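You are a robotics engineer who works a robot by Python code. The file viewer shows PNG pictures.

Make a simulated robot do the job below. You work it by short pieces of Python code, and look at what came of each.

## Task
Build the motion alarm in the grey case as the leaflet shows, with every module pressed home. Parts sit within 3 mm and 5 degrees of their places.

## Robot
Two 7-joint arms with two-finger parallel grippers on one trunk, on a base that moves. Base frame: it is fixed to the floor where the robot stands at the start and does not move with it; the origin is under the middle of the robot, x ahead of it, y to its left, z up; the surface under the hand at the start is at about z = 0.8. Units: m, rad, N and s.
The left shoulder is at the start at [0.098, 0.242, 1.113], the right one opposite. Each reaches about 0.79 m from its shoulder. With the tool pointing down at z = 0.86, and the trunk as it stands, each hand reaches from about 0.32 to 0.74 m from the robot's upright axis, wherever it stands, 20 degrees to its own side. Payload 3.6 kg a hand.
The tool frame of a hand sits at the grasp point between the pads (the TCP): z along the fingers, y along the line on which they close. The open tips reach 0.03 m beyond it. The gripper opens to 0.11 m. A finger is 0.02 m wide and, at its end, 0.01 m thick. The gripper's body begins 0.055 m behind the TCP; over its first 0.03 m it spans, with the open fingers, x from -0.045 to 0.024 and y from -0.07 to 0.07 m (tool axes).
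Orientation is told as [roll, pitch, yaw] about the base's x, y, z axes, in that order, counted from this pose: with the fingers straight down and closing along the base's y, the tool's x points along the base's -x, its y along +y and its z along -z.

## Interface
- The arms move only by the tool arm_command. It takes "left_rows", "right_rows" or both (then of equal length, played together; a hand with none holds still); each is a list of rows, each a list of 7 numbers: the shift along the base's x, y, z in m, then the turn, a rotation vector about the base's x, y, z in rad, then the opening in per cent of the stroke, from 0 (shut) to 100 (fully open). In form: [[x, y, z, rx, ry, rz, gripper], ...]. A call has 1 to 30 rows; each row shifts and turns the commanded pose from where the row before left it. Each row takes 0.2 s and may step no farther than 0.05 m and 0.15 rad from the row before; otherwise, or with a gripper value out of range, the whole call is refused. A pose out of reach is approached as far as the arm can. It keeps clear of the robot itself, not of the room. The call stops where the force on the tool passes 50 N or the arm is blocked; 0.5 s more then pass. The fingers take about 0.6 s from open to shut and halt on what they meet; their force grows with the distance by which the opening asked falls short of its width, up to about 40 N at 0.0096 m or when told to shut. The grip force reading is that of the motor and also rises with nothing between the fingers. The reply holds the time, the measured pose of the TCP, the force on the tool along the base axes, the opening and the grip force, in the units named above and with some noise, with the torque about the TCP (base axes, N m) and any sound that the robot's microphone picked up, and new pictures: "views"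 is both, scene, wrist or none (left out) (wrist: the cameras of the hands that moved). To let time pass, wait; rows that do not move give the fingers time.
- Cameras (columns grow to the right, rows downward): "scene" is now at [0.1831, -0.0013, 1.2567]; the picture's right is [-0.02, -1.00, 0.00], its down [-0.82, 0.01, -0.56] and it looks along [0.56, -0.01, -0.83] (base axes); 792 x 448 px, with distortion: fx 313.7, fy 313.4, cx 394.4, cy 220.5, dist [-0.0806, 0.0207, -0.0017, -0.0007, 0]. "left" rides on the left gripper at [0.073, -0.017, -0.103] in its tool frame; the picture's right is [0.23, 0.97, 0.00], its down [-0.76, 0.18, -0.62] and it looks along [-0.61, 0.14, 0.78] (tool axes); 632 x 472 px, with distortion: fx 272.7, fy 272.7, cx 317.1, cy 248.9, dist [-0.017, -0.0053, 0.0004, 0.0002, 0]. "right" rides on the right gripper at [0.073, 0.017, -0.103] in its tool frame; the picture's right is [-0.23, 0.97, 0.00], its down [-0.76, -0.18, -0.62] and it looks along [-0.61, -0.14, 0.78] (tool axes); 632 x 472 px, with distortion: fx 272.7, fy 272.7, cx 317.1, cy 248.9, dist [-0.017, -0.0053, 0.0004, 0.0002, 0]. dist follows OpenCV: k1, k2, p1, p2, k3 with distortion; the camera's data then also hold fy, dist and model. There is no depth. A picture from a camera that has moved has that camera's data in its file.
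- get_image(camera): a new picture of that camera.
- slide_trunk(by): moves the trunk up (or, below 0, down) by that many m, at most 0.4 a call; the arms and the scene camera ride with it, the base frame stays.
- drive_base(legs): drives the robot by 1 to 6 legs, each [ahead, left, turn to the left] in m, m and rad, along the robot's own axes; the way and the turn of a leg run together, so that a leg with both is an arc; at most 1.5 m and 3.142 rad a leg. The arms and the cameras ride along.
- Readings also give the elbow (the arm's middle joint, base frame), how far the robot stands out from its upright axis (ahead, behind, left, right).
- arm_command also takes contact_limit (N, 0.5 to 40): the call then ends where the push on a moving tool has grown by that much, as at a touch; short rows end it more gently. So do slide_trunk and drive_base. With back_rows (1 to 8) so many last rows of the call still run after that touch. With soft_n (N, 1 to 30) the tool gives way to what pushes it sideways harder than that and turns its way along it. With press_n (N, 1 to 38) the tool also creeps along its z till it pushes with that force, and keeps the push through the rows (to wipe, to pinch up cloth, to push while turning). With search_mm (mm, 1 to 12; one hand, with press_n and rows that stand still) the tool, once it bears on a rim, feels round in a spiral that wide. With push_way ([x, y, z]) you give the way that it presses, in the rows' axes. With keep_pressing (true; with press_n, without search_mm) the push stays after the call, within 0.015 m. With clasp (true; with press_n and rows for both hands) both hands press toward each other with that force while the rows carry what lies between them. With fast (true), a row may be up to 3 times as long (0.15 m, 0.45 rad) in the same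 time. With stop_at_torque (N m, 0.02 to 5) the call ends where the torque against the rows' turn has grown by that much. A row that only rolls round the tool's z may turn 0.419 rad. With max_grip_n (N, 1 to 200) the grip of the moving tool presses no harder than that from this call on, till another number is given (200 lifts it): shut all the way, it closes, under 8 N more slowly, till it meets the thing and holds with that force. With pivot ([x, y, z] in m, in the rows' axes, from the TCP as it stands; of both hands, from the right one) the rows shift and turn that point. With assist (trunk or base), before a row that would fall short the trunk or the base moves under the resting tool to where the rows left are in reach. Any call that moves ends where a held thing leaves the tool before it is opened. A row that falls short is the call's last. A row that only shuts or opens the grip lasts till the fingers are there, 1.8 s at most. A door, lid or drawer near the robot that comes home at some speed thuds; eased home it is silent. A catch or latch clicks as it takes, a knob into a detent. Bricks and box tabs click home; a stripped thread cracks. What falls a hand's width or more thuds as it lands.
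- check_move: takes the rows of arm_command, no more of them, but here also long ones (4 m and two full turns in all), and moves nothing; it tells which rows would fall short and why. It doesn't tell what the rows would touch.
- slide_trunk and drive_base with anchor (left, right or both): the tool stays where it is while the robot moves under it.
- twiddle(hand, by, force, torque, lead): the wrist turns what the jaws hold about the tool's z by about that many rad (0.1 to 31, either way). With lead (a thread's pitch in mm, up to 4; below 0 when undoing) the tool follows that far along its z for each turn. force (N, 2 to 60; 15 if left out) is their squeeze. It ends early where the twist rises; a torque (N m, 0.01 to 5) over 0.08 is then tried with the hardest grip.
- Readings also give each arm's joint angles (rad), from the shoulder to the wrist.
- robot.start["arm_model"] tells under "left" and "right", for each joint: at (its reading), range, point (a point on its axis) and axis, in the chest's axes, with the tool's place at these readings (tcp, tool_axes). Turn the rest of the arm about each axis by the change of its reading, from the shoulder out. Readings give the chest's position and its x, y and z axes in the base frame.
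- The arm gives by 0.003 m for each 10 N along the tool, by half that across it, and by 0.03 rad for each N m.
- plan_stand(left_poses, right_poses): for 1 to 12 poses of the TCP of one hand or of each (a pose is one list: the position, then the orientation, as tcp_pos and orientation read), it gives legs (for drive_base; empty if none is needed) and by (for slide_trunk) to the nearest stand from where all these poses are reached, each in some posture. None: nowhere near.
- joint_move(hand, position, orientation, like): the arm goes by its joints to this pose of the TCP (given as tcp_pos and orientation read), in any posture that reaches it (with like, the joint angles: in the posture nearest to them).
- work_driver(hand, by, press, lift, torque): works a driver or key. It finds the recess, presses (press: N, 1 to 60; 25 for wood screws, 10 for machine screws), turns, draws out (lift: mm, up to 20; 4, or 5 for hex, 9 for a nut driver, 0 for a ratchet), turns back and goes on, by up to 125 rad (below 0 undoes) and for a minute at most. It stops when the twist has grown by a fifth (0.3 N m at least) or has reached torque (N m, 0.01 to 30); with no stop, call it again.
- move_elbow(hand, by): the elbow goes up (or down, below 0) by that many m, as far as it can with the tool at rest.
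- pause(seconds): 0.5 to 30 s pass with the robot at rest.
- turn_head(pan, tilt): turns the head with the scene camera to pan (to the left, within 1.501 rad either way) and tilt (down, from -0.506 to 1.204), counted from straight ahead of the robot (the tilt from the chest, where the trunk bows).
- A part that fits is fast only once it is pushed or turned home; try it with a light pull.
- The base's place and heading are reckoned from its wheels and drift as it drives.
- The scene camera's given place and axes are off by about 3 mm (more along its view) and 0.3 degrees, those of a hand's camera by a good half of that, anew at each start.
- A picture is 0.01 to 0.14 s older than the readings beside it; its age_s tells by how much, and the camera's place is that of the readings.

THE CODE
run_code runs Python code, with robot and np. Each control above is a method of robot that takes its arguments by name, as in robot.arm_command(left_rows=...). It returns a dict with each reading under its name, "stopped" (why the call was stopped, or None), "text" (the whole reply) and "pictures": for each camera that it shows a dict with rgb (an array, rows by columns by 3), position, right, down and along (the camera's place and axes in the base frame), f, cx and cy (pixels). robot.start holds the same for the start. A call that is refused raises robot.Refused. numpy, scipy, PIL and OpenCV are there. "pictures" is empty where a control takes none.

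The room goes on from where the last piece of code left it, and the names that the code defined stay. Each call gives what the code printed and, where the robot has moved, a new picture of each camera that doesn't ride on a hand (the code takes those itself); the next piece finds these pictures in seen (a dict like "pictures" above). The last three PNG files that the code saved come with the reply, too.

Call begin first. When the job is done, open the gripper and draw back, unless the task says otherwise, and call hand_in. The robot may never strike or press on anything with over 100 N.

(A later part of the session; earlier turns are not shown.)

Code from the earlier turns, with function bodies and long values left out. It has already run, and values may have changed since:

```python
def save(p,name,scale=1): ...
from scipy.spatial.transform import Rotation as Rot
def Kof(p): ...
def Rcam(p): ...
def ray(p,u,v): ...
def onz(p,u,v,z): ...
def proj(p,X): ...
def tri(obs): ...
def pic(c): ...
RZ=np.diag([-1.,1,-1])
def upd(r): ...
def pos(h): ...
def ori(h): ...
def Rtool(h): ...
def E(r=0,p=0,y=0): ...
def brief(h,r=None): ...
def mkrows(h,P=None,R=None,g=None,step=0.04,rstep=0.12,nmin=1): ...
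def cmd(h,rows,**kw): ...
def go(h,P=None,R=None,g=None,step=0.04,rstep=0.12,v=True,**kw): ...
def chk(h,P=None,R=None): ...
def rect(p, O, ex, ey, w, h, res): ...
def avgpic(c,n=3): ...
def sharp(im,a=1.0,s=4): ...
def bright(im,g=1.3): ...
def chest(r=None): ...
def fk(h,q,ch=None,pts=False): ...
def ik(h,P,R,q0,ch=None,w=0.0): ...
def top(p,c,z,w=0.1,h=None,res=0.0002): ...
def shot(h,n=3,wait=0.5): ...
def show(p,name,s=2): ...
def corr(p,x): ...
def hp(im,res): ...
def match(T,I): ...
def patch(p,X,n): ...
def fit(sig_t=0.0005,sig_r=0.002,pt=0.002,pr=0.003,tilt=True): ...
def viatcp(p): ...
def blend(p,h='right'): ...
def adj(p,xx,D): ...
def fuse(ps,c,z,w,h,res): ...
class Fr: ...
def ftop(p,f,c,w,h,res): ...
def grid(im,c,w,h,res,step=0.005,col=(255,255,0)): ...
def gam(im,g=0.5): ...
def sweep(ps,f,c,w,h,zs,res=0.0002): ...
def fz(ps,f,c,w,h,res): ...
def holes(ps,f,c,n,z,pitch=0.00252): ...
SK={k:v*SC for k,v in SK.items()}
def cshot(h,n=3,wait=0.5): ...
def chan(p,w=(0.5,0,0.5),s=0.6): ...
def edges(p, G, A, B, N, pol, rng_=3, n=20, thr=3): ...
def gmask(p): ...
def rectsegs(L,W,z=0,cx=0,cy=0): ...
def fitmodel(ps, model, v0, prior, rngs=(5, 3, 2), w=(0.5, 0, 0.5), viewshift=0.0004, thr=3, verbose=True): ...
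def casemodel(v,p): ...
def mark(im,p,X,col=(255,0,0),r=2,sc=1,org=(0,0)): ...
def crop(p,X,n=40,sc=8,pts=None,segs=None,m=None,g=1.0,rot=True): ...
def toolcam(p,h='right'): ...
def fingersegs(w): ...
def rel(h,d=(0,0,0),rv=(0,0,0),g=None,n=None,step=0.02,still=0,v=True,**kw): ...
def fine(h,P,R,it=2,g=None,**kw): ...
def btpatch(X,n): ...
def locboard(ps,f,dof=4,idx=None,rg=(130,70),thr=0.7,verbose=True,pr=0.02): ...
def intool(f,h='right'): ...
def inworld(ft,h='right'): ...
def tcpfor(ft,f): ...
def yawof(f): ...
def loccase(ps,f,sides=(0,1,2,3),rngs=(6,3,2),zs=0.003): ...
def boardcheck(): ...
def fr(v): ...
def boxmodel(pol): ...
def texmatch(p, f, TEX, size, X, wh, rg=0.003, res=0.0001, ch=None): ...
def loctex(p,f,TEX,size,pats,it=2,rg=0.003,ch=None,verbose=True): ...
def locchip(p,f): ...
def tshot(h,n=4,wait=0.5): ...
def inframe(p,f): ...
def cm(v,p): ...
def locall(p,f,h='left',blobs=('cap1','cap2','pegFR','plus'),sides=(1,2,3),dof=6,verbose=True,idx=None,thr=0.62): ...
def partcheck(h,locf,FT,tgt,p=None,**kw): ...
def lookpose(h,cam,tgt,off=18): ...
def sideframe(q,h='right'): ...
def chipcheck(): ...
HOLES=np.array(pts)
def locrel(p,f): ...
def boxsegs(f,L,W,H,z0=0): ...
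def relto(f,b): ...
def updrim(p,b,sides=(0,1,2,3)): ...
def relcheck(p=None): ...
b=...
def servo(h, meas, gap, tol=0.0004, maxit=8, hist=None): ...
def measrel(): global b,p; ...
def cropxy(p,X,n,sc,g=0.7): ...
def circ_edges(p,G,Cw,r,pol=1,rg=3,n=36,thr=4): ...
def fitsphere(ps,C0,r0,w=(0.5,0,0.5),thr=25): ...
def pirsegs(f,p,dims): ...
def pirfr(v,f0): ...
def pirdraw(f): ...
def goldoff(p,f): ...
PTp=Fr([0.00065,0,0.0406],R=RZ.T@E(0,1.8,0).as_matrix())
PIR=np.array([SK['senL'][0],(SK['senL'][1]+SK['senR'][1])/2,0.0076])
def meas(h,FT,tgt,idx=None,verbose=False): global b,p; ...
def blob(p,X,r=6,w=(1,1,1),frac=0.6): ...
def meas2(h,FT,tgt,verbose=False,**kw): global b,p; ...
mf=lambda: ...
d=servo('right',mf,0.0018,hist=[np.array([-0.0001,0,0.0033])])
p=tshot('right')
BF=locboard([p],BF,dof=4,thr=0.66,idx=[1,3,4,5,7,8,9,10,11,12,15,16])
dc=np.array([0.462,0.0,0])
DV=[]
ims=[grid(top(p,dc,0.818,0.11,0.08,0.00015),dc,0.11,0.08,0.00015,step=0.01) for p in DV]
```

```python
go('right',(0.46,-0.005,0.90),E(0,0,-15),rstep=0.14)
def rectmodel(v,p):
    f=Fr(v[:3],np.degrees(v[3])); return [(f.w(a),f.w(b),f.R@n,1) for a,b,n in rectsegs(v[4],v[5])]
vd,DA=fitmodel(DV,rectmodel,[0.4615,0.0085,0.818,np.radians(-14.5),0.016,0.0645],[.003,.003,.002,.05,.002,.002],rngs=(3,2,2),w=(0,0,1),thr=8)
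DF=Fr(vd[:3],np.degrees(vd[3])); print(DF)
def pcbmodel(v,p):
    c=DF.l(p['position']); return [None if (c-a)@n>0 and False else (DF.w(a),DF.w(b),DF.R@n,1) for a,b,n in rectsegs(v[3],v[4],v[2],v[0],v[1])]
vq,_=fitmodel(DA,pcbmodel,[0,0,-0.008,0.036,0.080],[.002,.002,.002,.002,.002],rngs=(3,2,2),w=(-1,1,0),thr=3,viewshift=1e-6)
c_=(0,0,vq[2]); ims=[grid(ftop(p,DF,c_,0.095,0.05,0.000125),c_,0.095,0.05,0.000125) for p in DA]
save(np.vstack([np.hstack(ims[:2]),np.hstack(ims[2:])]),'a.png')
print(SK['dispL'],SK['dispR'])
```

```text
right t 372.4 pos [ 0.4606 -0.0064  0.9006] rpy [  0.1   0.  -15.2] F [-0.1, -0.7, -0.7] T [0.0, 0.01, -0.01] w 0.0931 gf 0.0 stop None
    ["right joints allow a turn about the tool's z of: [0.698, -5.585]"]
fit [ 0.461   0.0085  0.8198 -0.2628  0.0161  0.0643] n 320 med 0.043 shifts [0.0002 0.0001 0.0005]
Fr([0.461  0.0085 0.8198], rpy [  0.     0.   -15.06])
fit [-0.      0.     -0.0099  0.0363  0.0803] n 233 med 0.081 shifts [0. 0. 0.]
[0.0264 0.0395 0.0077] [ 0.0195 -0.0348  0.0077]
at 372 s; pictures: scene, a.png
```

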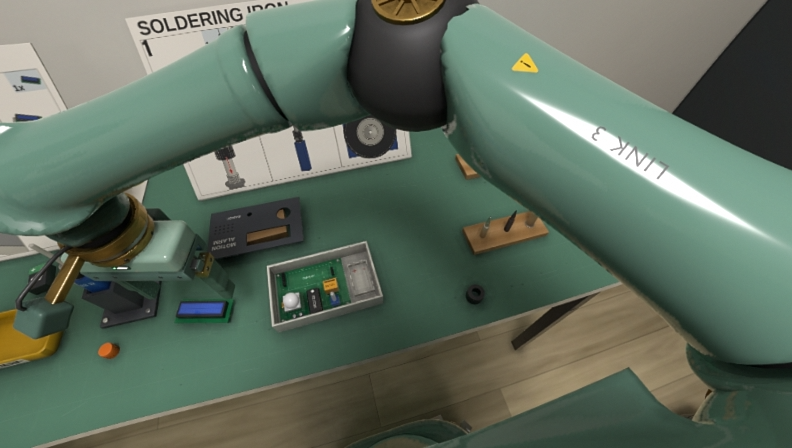

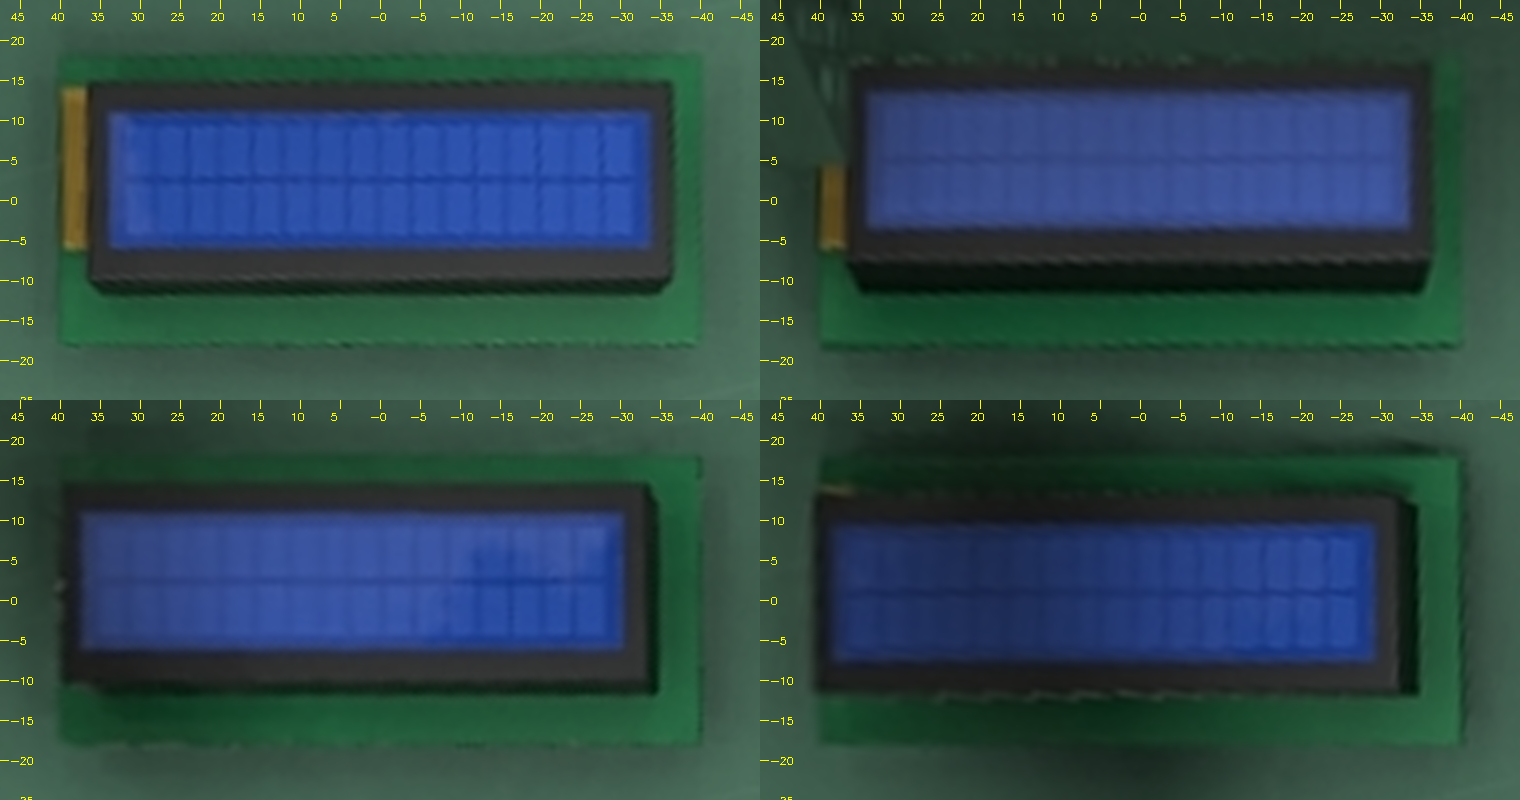

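```python
def locdisp(p,f,dofz=0.002,verbose=True):
    def m(v,p):
        g=Fr(f.w(v[:3]),R=f.R@E(0,0,np.degrees(v[3])).as_matrix()); return [(g.w(a),g.w(b),g.R@n,1) for a,b,n in rectsegs(vd[4],vd[5])]
    v,_=fitmodel([p],m,[0,0,0,0],[.003,.003,dofz,.05],rngs=(5,2,2),w=(0,0,1),thr=8,viewshift=1e-7,verbose=verbose)
    return Fr(f.w(v[:3]),R=f.R@E(0,0,np.degrees(v[3])).as_matrix())
GD=np.array([0,0,0.0225]); R=E(0,0,yawof(DF))
go('right',DF.w(GD)+[0,0,0.025],R,g=71,step=0.02,v=False); fine('right',DF.w(GD)+[0,0,0.002],R,step=0.008)
p=tshot('right'); f=locdisp(p,DF); d=f.l(pos('right')); print(d*1000)
rel('right',f.R@(GD-d)*0.8,n=1,still=2)
rel('right',g=0,still=3,max_grip_n=25)
rel('right',(0,0,0.02),n=4)
p=tshot('right'); f=locdisp(p,Fr(DF.o+[0,0,0.02],R=Rtool('right')@RZ)); print(f.l(pos('right'))*1000); DT=intool(f)
save(crop(p,f.o,260,5,m=150,g=0.7,segs=boxsegs(f,0.016,0.0643,0)[:4]+boxsegs(f,0.036,0.08,0,-0.0095)[:4]),'a.png')
```

```text
right t 375.2 pos [0.4634 0.0009 0.8622] rpy [  0.1   0.1 -15.4] F [0.0, -0.4, -0.4] T [0.03, 0.04, -0.02] w 0.0781 gf 0.1 stop None
    ['right hand out of reach, approached as far as the arm can: row 1 (row 1: joint 2 at its end (1 is at the shoulder); short by 0.007 m and 0.0 rad)', "right joints allow a turn about the tool's z of: [0.524, -5.411]"]
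fit [ 0.0007 -0.0009  0.0001  0.0013] n 80 med 0.051 shifts [0. 0. 0.]
[ 3.3605 -6.0182 42.5328]
right t 376.3 pos [0.4636 0.0011 0.8619] rpy [  0.1  -0.1 -15.4] F [0.1, -0.3, -0.1] T [-0.02, 0.02, 0.01] w 0.0781 gf 0.0 stop None
    ['right hand out of reach, approached as far as the arm can: row 1 (row 1: joint 2 at its end (1 is at the shoulder); short by 0.014 m and 0.0 rad)', "right joints allow a turn about the tool's z of: [0.524, -5.411]"]
right t 379.9 pos [0.4625 0.0024 0.8611] rpy [  0.2  -0.1 -15.4] F [0.2, -0.5, 0.2] T [-0.02, -0.01, 0.01] w 0.0 gf 5.7 stop None
    ["right joints allow a turn about the tool's z of: [0.524, -5.411]"]
right t 381.1 pos [0.4619 0.0008 0.8811] rpy [  0.4  -0.2 -15.5] F [0.1, -0.4, 0.3] T [-0.01, -0.02, -0.01] w 0.0 gf 5.3 stop None
    ["right joints allow a turn about the tool's z of: [0.524, -5.411]"]
fit [ 0.      0.0011  0.0001 -0.0021] n 1 med 0.006 shifts [0. 0. 0.]
[ 3.0581 -8.2472 41.0832]
at 382 s; pictures: scene, a.png
```

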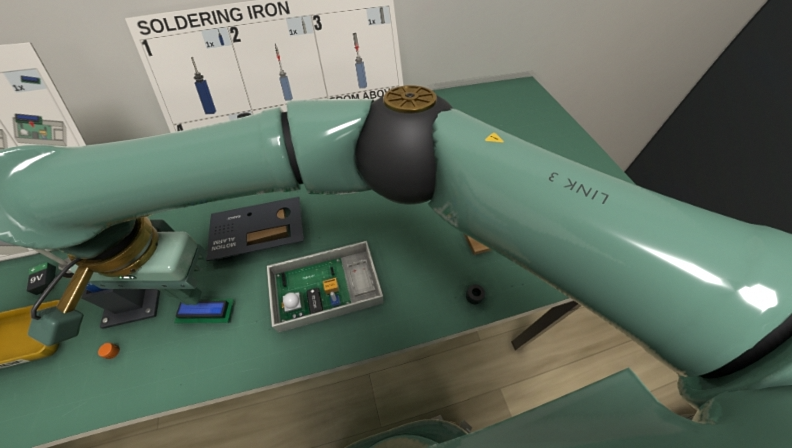

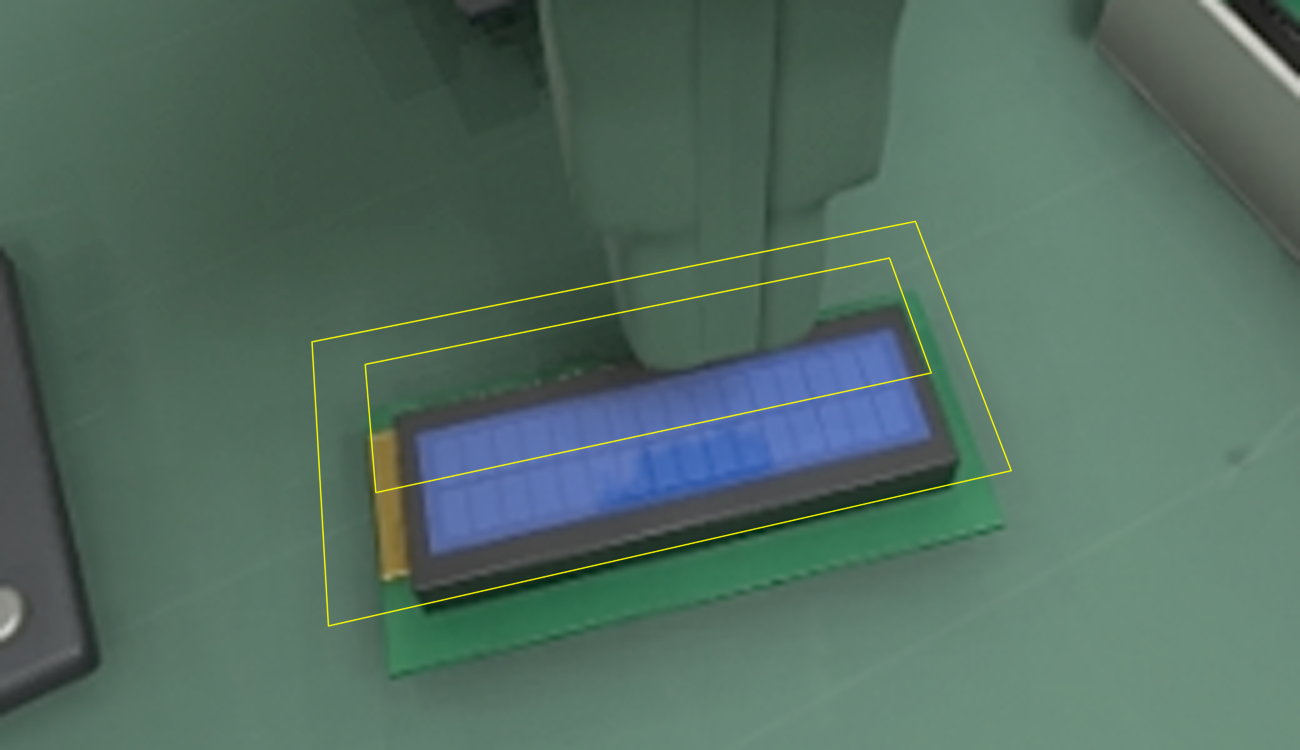

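```python
go('right',(0.46,-0.05,0.97),E(),g=100,v=False); go('right',(0.45,-0.45,1.02),E())
go('left',(0.39,0.02,1.06),E(0,0,-15),g=71,v=False)
R=E(0,0,yawof(DF))
go('left',DF.w(GD)+[0,-0.005,0.07],R,step=0.03,v=False); fine('left',DF.w(GD)+[0,0,0.012],R,step=0.015)
p=tshot('left'); f=locdisp(p,DF); d=f.l(pos('left')); print(d*1000)
save(crop(p,f.o,260,5,m=150,g=0.7,segs=boxsegs(f,0.016,0.0643,0)[:4]+boxsegs(f,0.036,0.08,0,-0.0095)[:4]),'a.png')
```

```text
right t 385.3 pos [ 0.4486 -0.446   1.0217] rpy [ 0.3  0.1 -0.1] F [0.3, 0.1, -0.8] T [-0.03, 0.01, -0.01] w 0.1102 gf 0.1 stop None
    ["right joints allow a turn about the tool's z of: [1.571, -5.236]"]
left t 391.7 pos [0.46   0.0082 0.8547] rpy [ -0.1   0.1 -15.1] F [-0.5, -0.6, -0.8] T [-0.02, 0.0, 0.03] w 0.078 gf 0.0 stop None
    ["left joints allow a turn about the tool's z of: [4.712, -1.571]"]
fit [-0.0006 -0.0019  0.0007 -0.0014] n 80 med 0.055 shifts [0. 0. 0.]
[-0.3694  1.2646 34.2652]
at 392 s; pictures: scene, a.png
```

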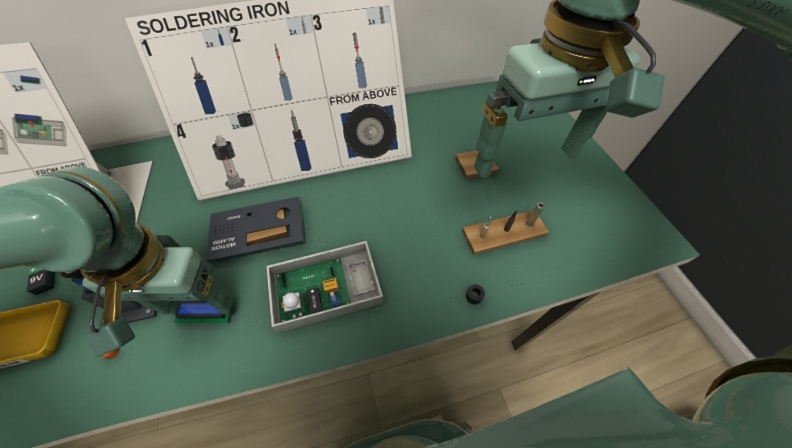

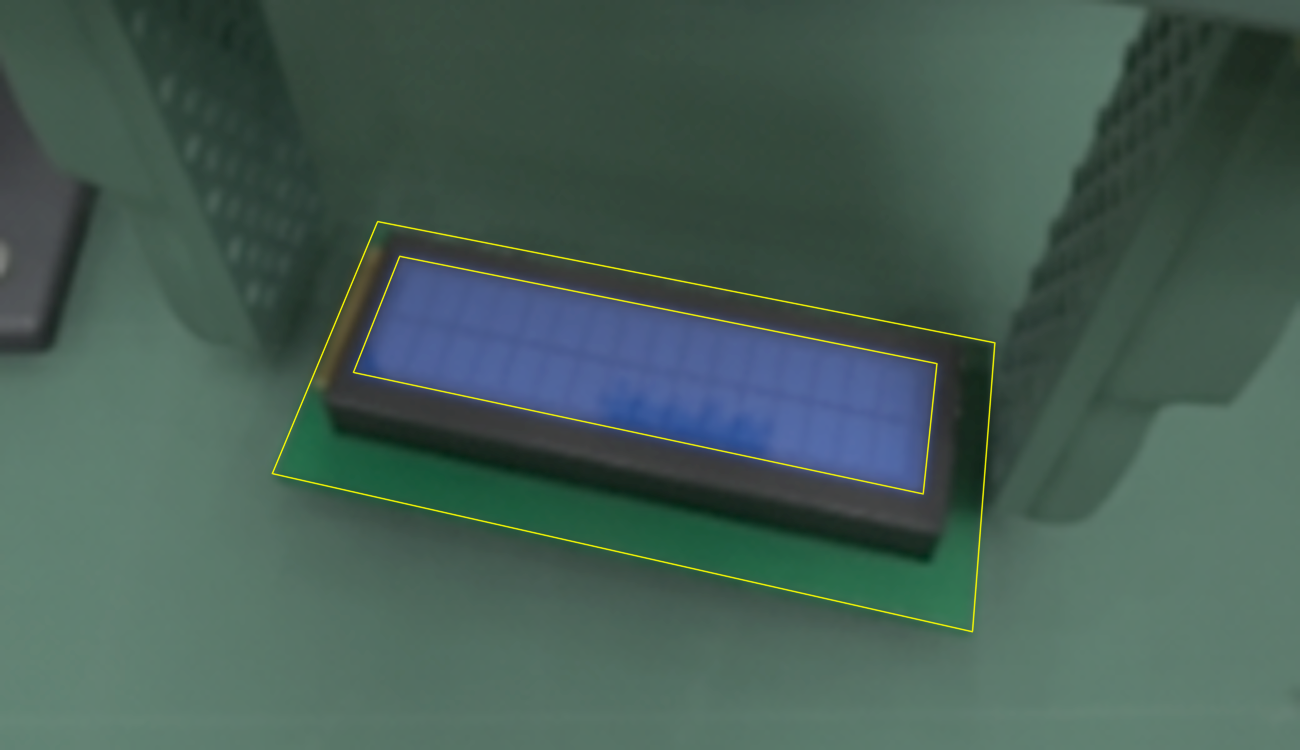

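```python
DF2=f
rel('left',f.R@(GD+[0,0,0.0003]-d)*[0.8,0.8,1],n=4,still=2,contact_limit=3)
p=tshot('left'); f=locdisp(p,DF2); print(f.l(pos('left'))*1000)
r=rel('left',g=0,still=3,max_grip_n=25)
if r['left_gripper_width']>0.06:
    rel('left',(0,0,0.02),n=4)
    p=tshot('left'); f=locdisp(p,inworld(Fr([0,0,0.0228],R=RZ),'left')); print(f.l(pos('left'))*1000); DT=intool(f,'left')
save(crop(p,f.o,260,5,m=150,g=0.7,segs=boxsegs(f,0.016,0.0643,0)[:4]+boxsegs(f,0.036,0.08,0,-0.0095)[:4]),'a.png')
```

```text
left t 393.6 pos [0.4606 0.0095 0.8419] rpy [ -0.1   0.1 -15.1] F [-0.5, -0.2, 0.5] T [0.04, 0.0, 0.0] w 0.078 gf 0.0 stop None
    ["left joints allow a turn about the tool's z of: [4.538, -1.571]"]
fit [ 0.0006  0.0012 -0.0016  0.0004] n 80 med 0.067 shifts [0. 0. 0.]
[-0.5747  1.4937 23.1739]
left t 395.8 pos [0.4604 0.009  0.8417] rpy [ -0.1  -0.2 -15.1] F [0.1, -0.5, -0.1] T [0.01, 0.01, -0.01] w 0.0688 gf 23.7 stop None
    ["left joints allow a turn about the tool's z of: [4.538, -1.571]"]
left t 396.8 pos [0.4595 0.0088 0.863 ] rpy [ -0.1  -0.1 -15.1] F [0.1, 0.7, -0.6] T [-0.02, -0.03, -0.04] w 0.0688 gf 23.4 stop None
    ["left joints allow a turn about the tool's z of: [4.712, -1.571]"]
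fit [ 0.0003  0.0001 -0.0001 -0.007 ] n 80 med 0.073 shifts [0. 0. 0.]
[-0.2857 -0.1351 22.8551]
at 397 s; pictures: scene, a.png
```

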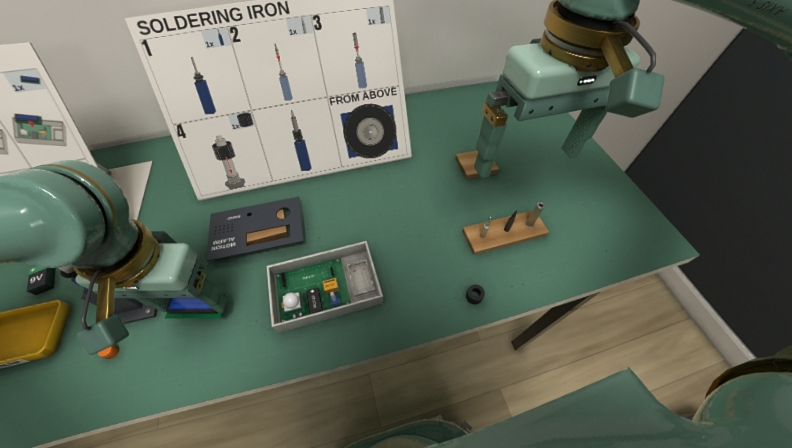

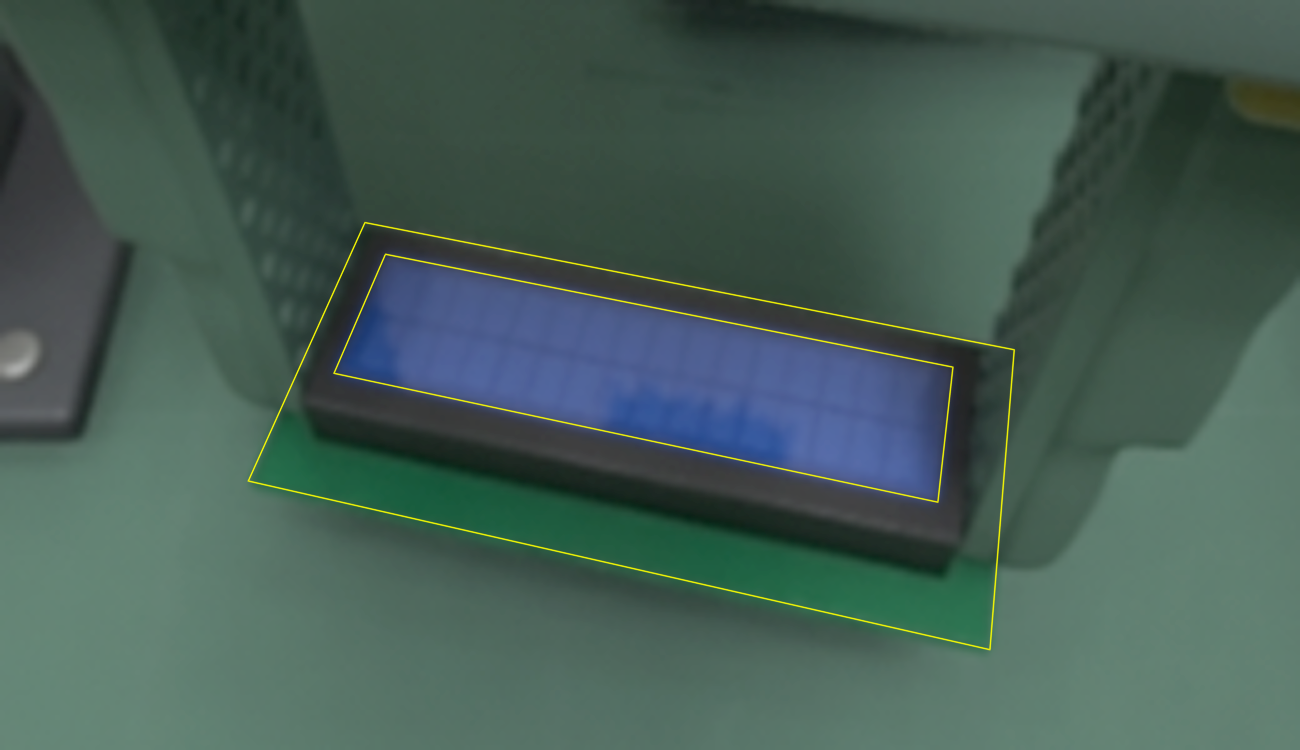

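```python
DISP=np.array([0.0224,0.0023,0.0076+0.0198])
BF=Fr([0.4505,-0.1525,0.8092],-0.2)
P,R=tcpfor(DT,Fr(BF.w(DISP),-0.2))
rel('left',(0,-0.01,0.06),v=False)
go('left',P+[0,0,0.06],R,step=0.025,v=False); fine('left',P+[0,0,0.012],R,step=0.015)
Pv,Rv=lookpose('right',(0.50,-0.40,0.935),(0.47,-0.17,0.825),off=22)
go('right',Pv+[0,-0.09,0.08],Rv,v=False); go('right',Pv,Rv,step=0.025)
dp=np.array([SK[k]+[(i-(n-1)/2)*0.00254,0,0]-DISP for k,n in [('dispL',8),('dispR',4)] for i in range(n)])
def dispcheck(side=True):
    global p,b,f
    p=tshot('left'); f=locdisp(p,inworld(DT,'left'),dofz=0.0003,verbose=False); b=locall(p,BF,'left',blobs=('cap1','cap2','plus'),sides=(1,2,3),thr=0.66,idx=[5,13,17],verbose=side); d=b.l(f.o)-DISP
    fb=relto(f,b); print('disp',d*1000,Rot.from_matrix(fb.R).as_euler('xyz',degrees=True))
    if side:
        q=tshot('right',wait=0); qb=sideframe(q)
        save(np.hstack([crop(qb,[0.02,-0.035,0.012],60,12,m=60,g=0.6,pts=np.vstack([HOLES[43:47],fb.w(dp[8:])]),segs=boxsegs(fb,0.036,0.08,0,-0.0095)[:4]),crop(qb,[0.02,-0.035,0.012],60,12,m=60,g=0.6)]),'a.png')
        save(crop(p,f.o+[-0.015,-0.01,0],320,4,m=230,g=0.7,pts=b.w(HOLES)),'b.png')
    return d
d=dispcheck()
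```

```text
left t 403.6 pos [ 0.4747 -0.151   0.8695] rpy [-0.2  0.1  0.3] F [0.0, 0.1, 0.0] T [-0.04, -0.01, 0.0] w 0.0688 gf 23.6 stop None
    ["left joints allow a turn about the tool's z of: [5.585, -1.571]"]
right t 408.9 pos [ 0.5009 -0.2771  0.9085] rpy [  0.  -42.8  97.4] F [0.1, 0.3, 0.7] T [0.01, 0.0, 0.01] w 0.1102 gf 0.0 stop None
    ["right joints allow a turn about the tool's z of: [3.316, -3.491]"]
board Fr([ 0.4513 -0.1534  0.8081], rpy [-0.04 -0.06 -0.19]) {5: 0.6, 13: 0.5, 'cap1': 0.2, 'cap2': 0.2, 'plus': 0.2} edges [20, 16, 16] 0.03
disp [ 1.2904  0.2425 11.2435] [-0.1359  0.1139  0.1122]
board Fr([ 0.4504 -0.1546  0.8098], rpy [ 0.13  0.02 -0.15]) {} edges [13, 20, 20, 10] 0.02
at 409 s; pictures: scene, a.png, b.png
```

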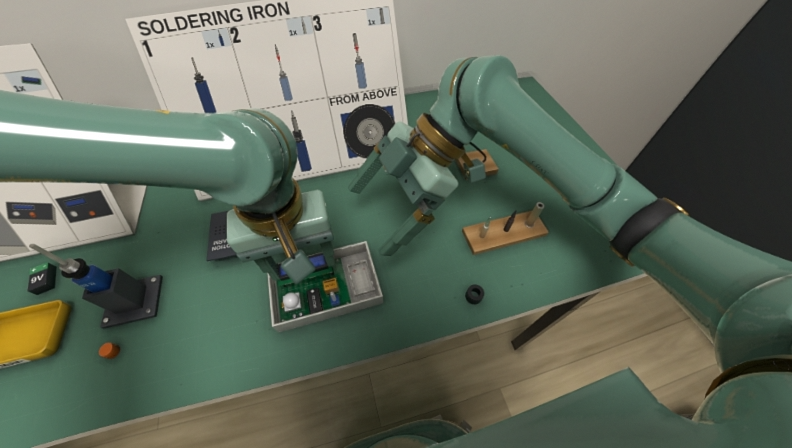

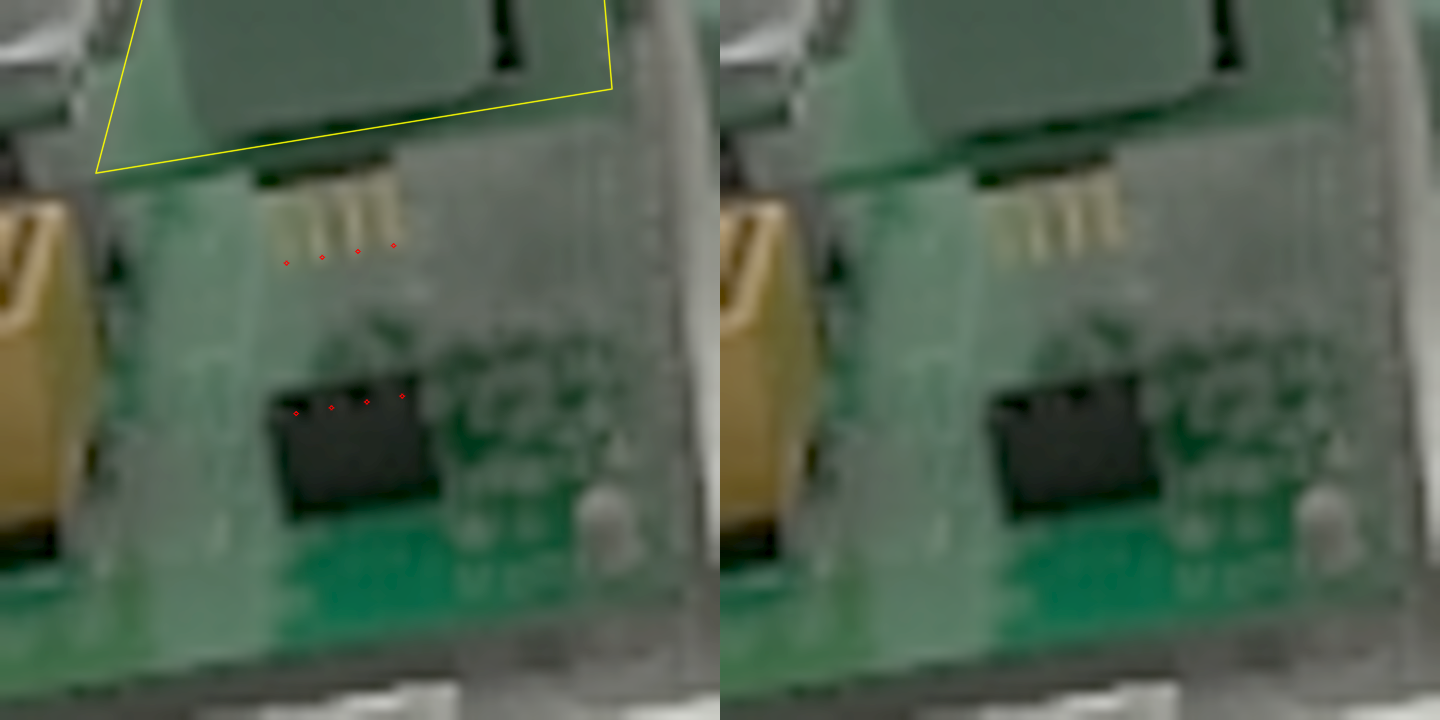

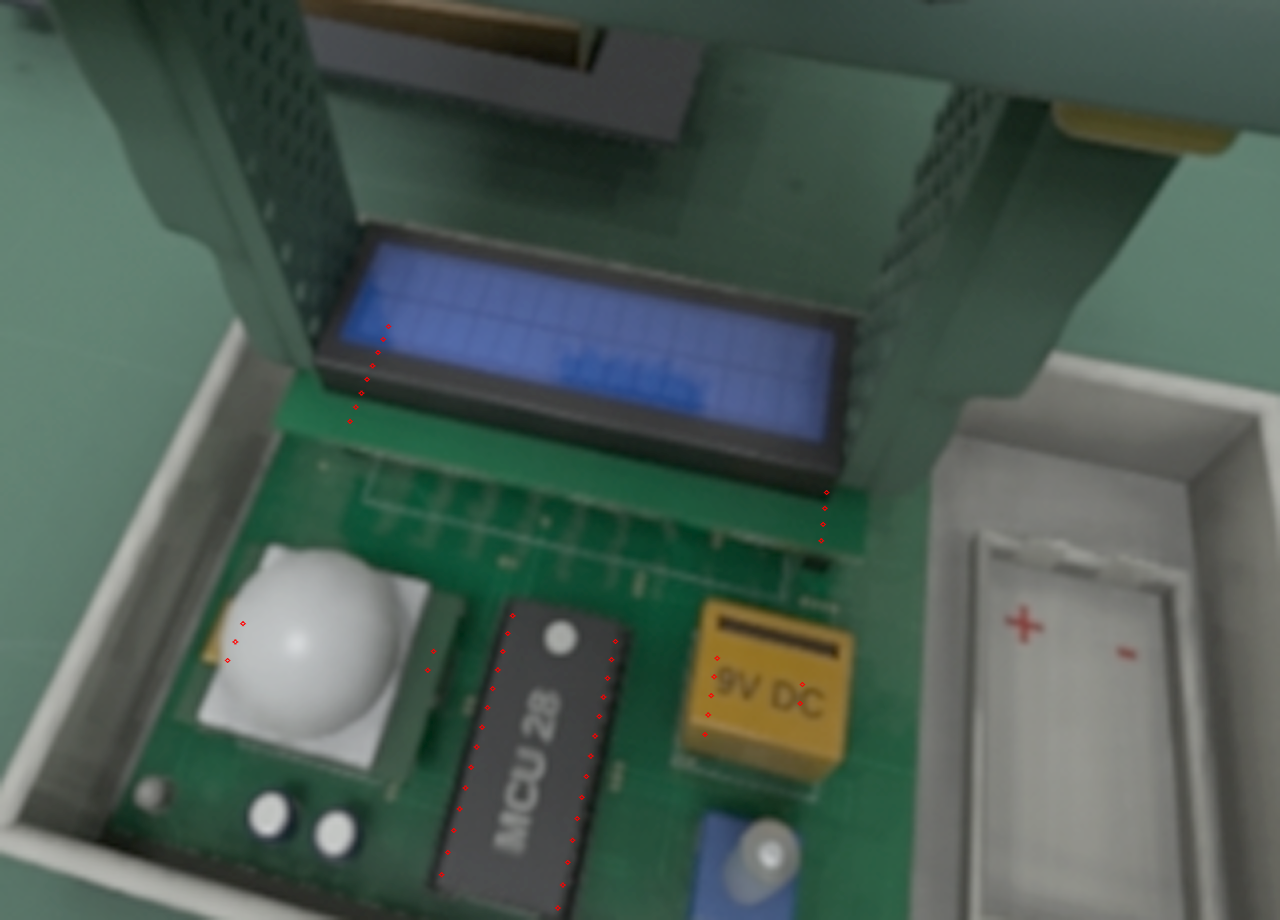

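```python
d=servo('left',lambda: dispcheck(False)-[0.0001,0,0],0.002,hist=[])
if d is not None:
    rel('left',n=8,press_n=7); d=dispcheck()
```

```text
disp [ 1.3035  0.254  11.2637] [-0.1384  0.1035  0.114 ]
  servo 0 [ 1.2   0.25 11.26]
disp [-0.5712 -0.1946  2.4506] [-0.1719  0.1422  0.0917]
  servo 1 [-0.67 -0.19  2.45]
disp [-0.5327 -0.2069  2.5035] [-0.1633  0.1235  0.086 ]
  servo 2 [-0.63 -0.21  2.5 ]
disp [ 0.5757 -0.2641  2.35  ] [-0.1572  0.0856  0.0939]
  servo 3 [ 0.48 -0.26  2.35]
disp [ 0.1877 -0.0195  1.7223] [-0.1403  0.1159  0.1155]
  servo 4 [ 0.09 -0.02  1.72]
left t 416.5 pos [ 0.4726 -0.1499  0.8542] rpy [-0.1 -0.1  0.3] F [1.1, 0.5, 7.2] T [0.08, 0.0, 0.02] w 0.0688 gf 23.5 stop None
    ["left joints allow a turn about the tool's z of: [5.585, -1.571]", 'heard: snap']
board Fr([ 0.4505 -0.1519  0.8085], rpy [-0.66  0.04 -0.22]) {13: 0.3, 'cap1': 0.2, 'cap2': 0.1, 'plus': 0.4} edges [20, 17, 16] 0.03
disp [-0.0901 -0.4032 -4.5187] [ 0.6011 -0.103   0.1499]
board Fr([ 0.4506 -0.1531  0.8092], rpy [ 0.12 -0.02 -0.19]) {} edges [13, 20, 20, 12] 0.02
at 417 s; pictures: scene, a.png, b.png
```

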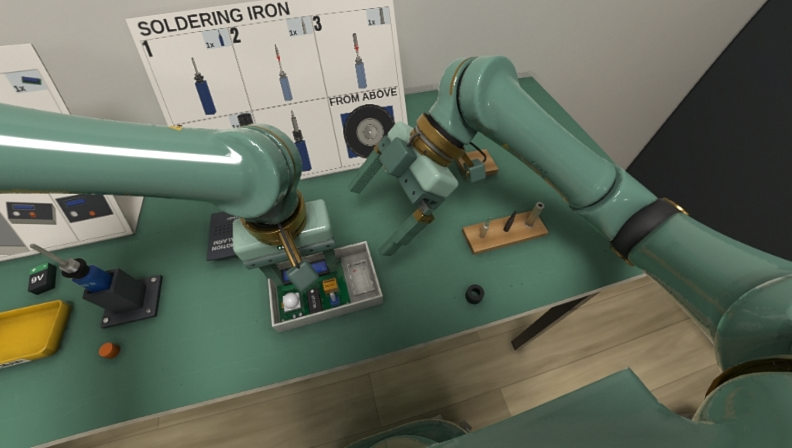

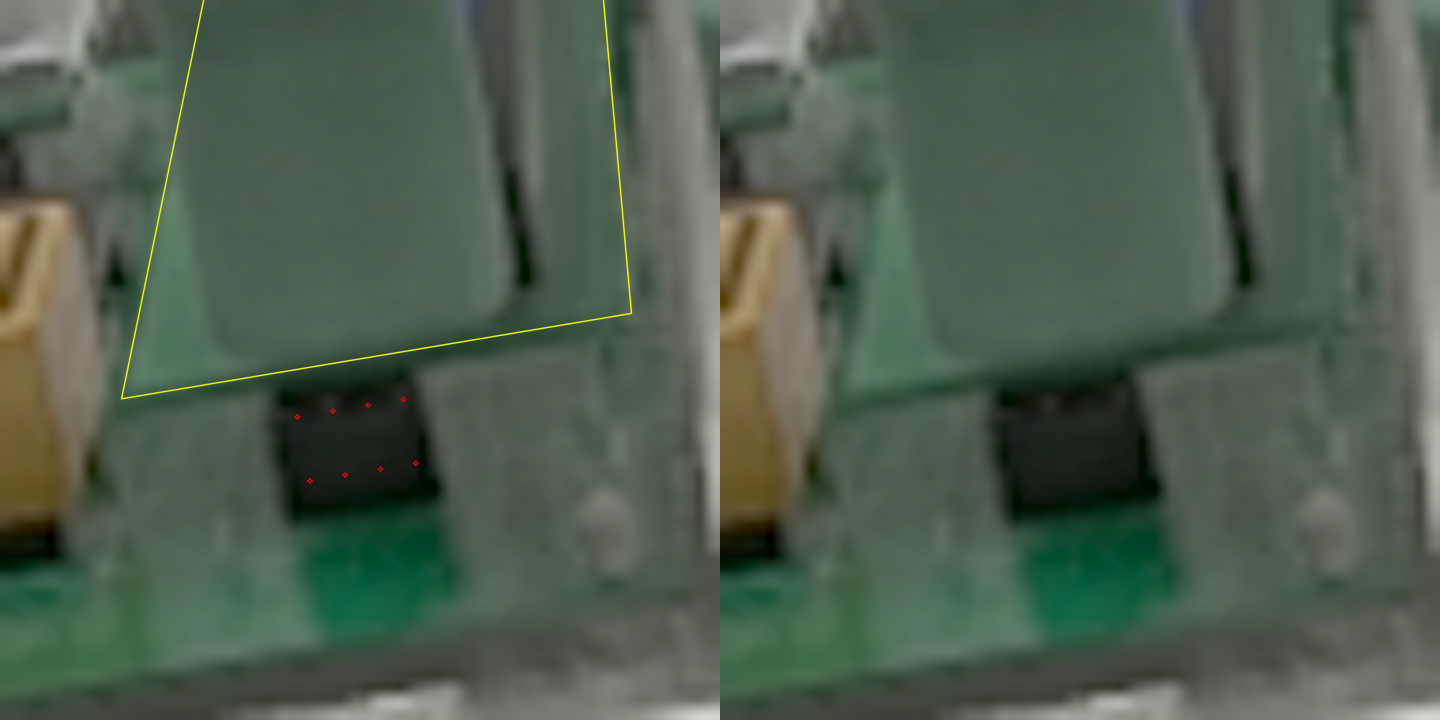

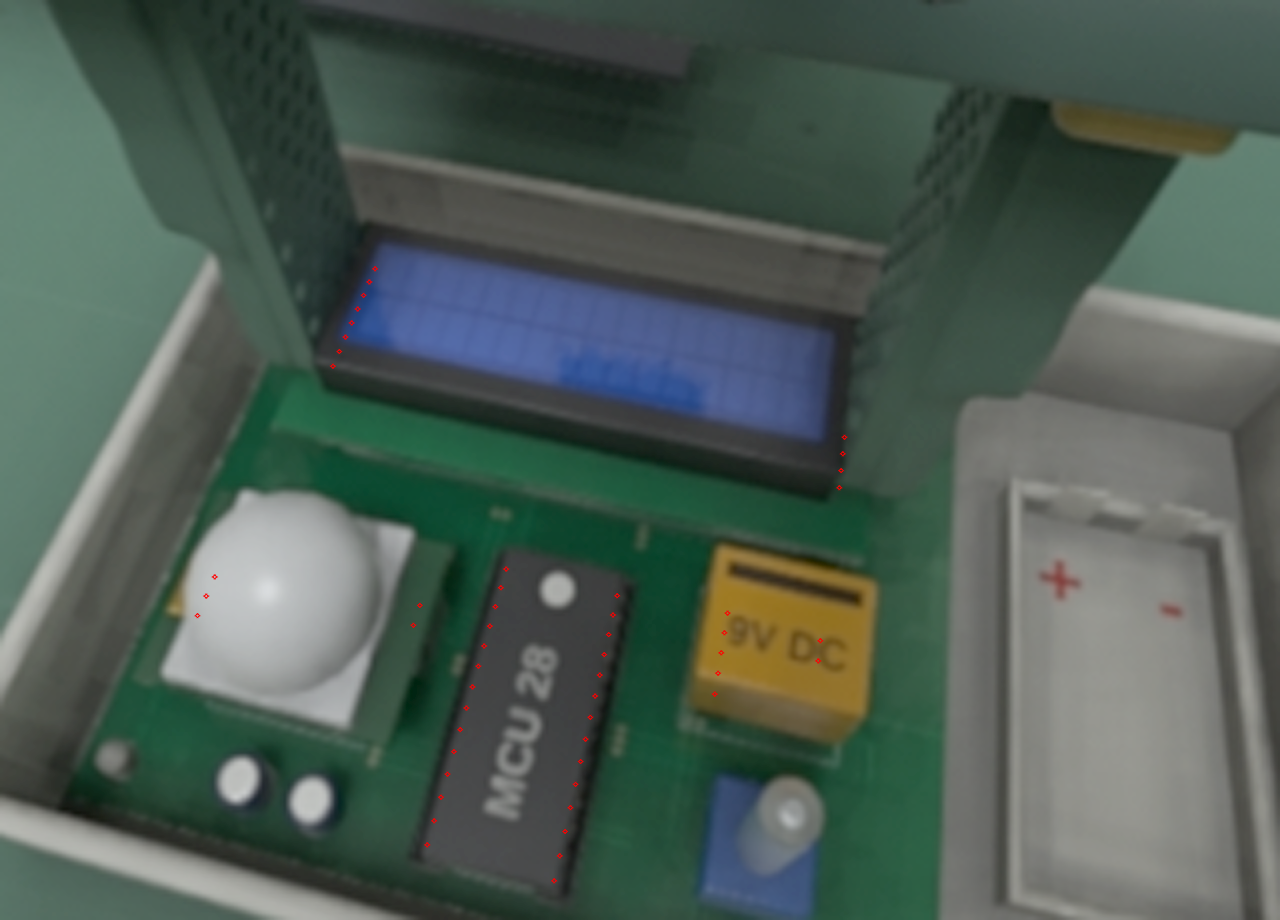

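```python
rel('left',n=8,press_n=22); d=dispcheck()
rel('left',(0,0,0.004),n=2,still=1)
rel('left',g=67.5,still=2)
rel('left',(0,0,0.05),n=8)
go('left',BF.w([0.01,-0.01,0.10]),E(),g=100,v=False)
p=tshot('left'); b=locall(p,BF,'left',blobs=('cap1','cap2','plus'),sides=(0,1,2,3),thr=0.66,idx=[13,17]); f=locdisp(p,Fr(b.w(DISP-[0,0,0.005]),yawof(b))); print((b.l(f.o)-DISP)*1000); BF=Fr(b.o,yawof(b))
save(crop(p,BF.o+[0,-0.02,0],280,5,m=200,g=0.7),'b.png')
```

```text
left t 418.8 pos [ 0.4725 -0.1501  0.8541] rpy [-0.1  0.   0.2] F [1.2, 3.0, 21.6] T [0.14, 0.08, -0.02] w 0.0688 gf 23.5 stop None
    ["left joints allow a turn about the tool's z of: [5.585, -1.571]"]
board Fr([ 0.4504 -0.1521  0.8085], rpy [-0.67  0.15 -0.33]) {13: 0.4, 'cap1': 0.2, 'cap2': 0.2, 'plus': 0.3} edges [20, 17, 16] 0.03
disp [-0.109  -0.4    -4.5476] [ 0.5519 -0.1542  0.1484]
board Fr([ 0.4494 -0.1553  0.8081], rpy [ 0.12  0.02 -0.26]) {} edges [12, 20, 20, 11] 0.01
left t 420.0 pos [ 0.4729 -0.1499  0.8541] rpy [-0.2  0.1  0.2] F [-0.4, -1.0, 11.4] T [0.07, -0.01, 0.0] w 0.0688 gf 23.3 stop None
    ["left joints allow a turn about the tool's z of: [5.585, -1.571]"]
left t 422.1 pos [ 0.4733 -0.1491  0.8551] rpy [-0.1  0.1  0.2] F [0.7, 1.0, 0.5] T [-0.02, -0.01, -0.02] w 0.0738 gf 0.0 stop None
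    ["left joints allow a turn about the tool's z of: [5.585, -1.571]"]
left t 423.9 pos [ 0.4729 -0.1487  0.8998] rpy [-0.1  0.1  0.2] F [0.2, 0.5, -0.3] T [-0.02, 0.01, -0.03] w 0.0738 gf 0.1 stop None
    ["left joints allow a turn about the tool's z of: [5.76, -1.745]"]
board Fr([ 0.4511 -0.1517  0.8081], rpy [-0.07  0.04 -0.25]) {13: 0.6, 'cap1': 0.8, 'cap2': 0.8, 'plus': 0.2} edges [19, 16, 20, 20] 0.03
fit [0.0001 0.0003 0.0001 0.0031] n 80 med 0.053 shifts [0. 0. 0.]
[ 0.1316  0.3422 -4.9143]
at 425 s; pictures: scene, a.png, b.png
```

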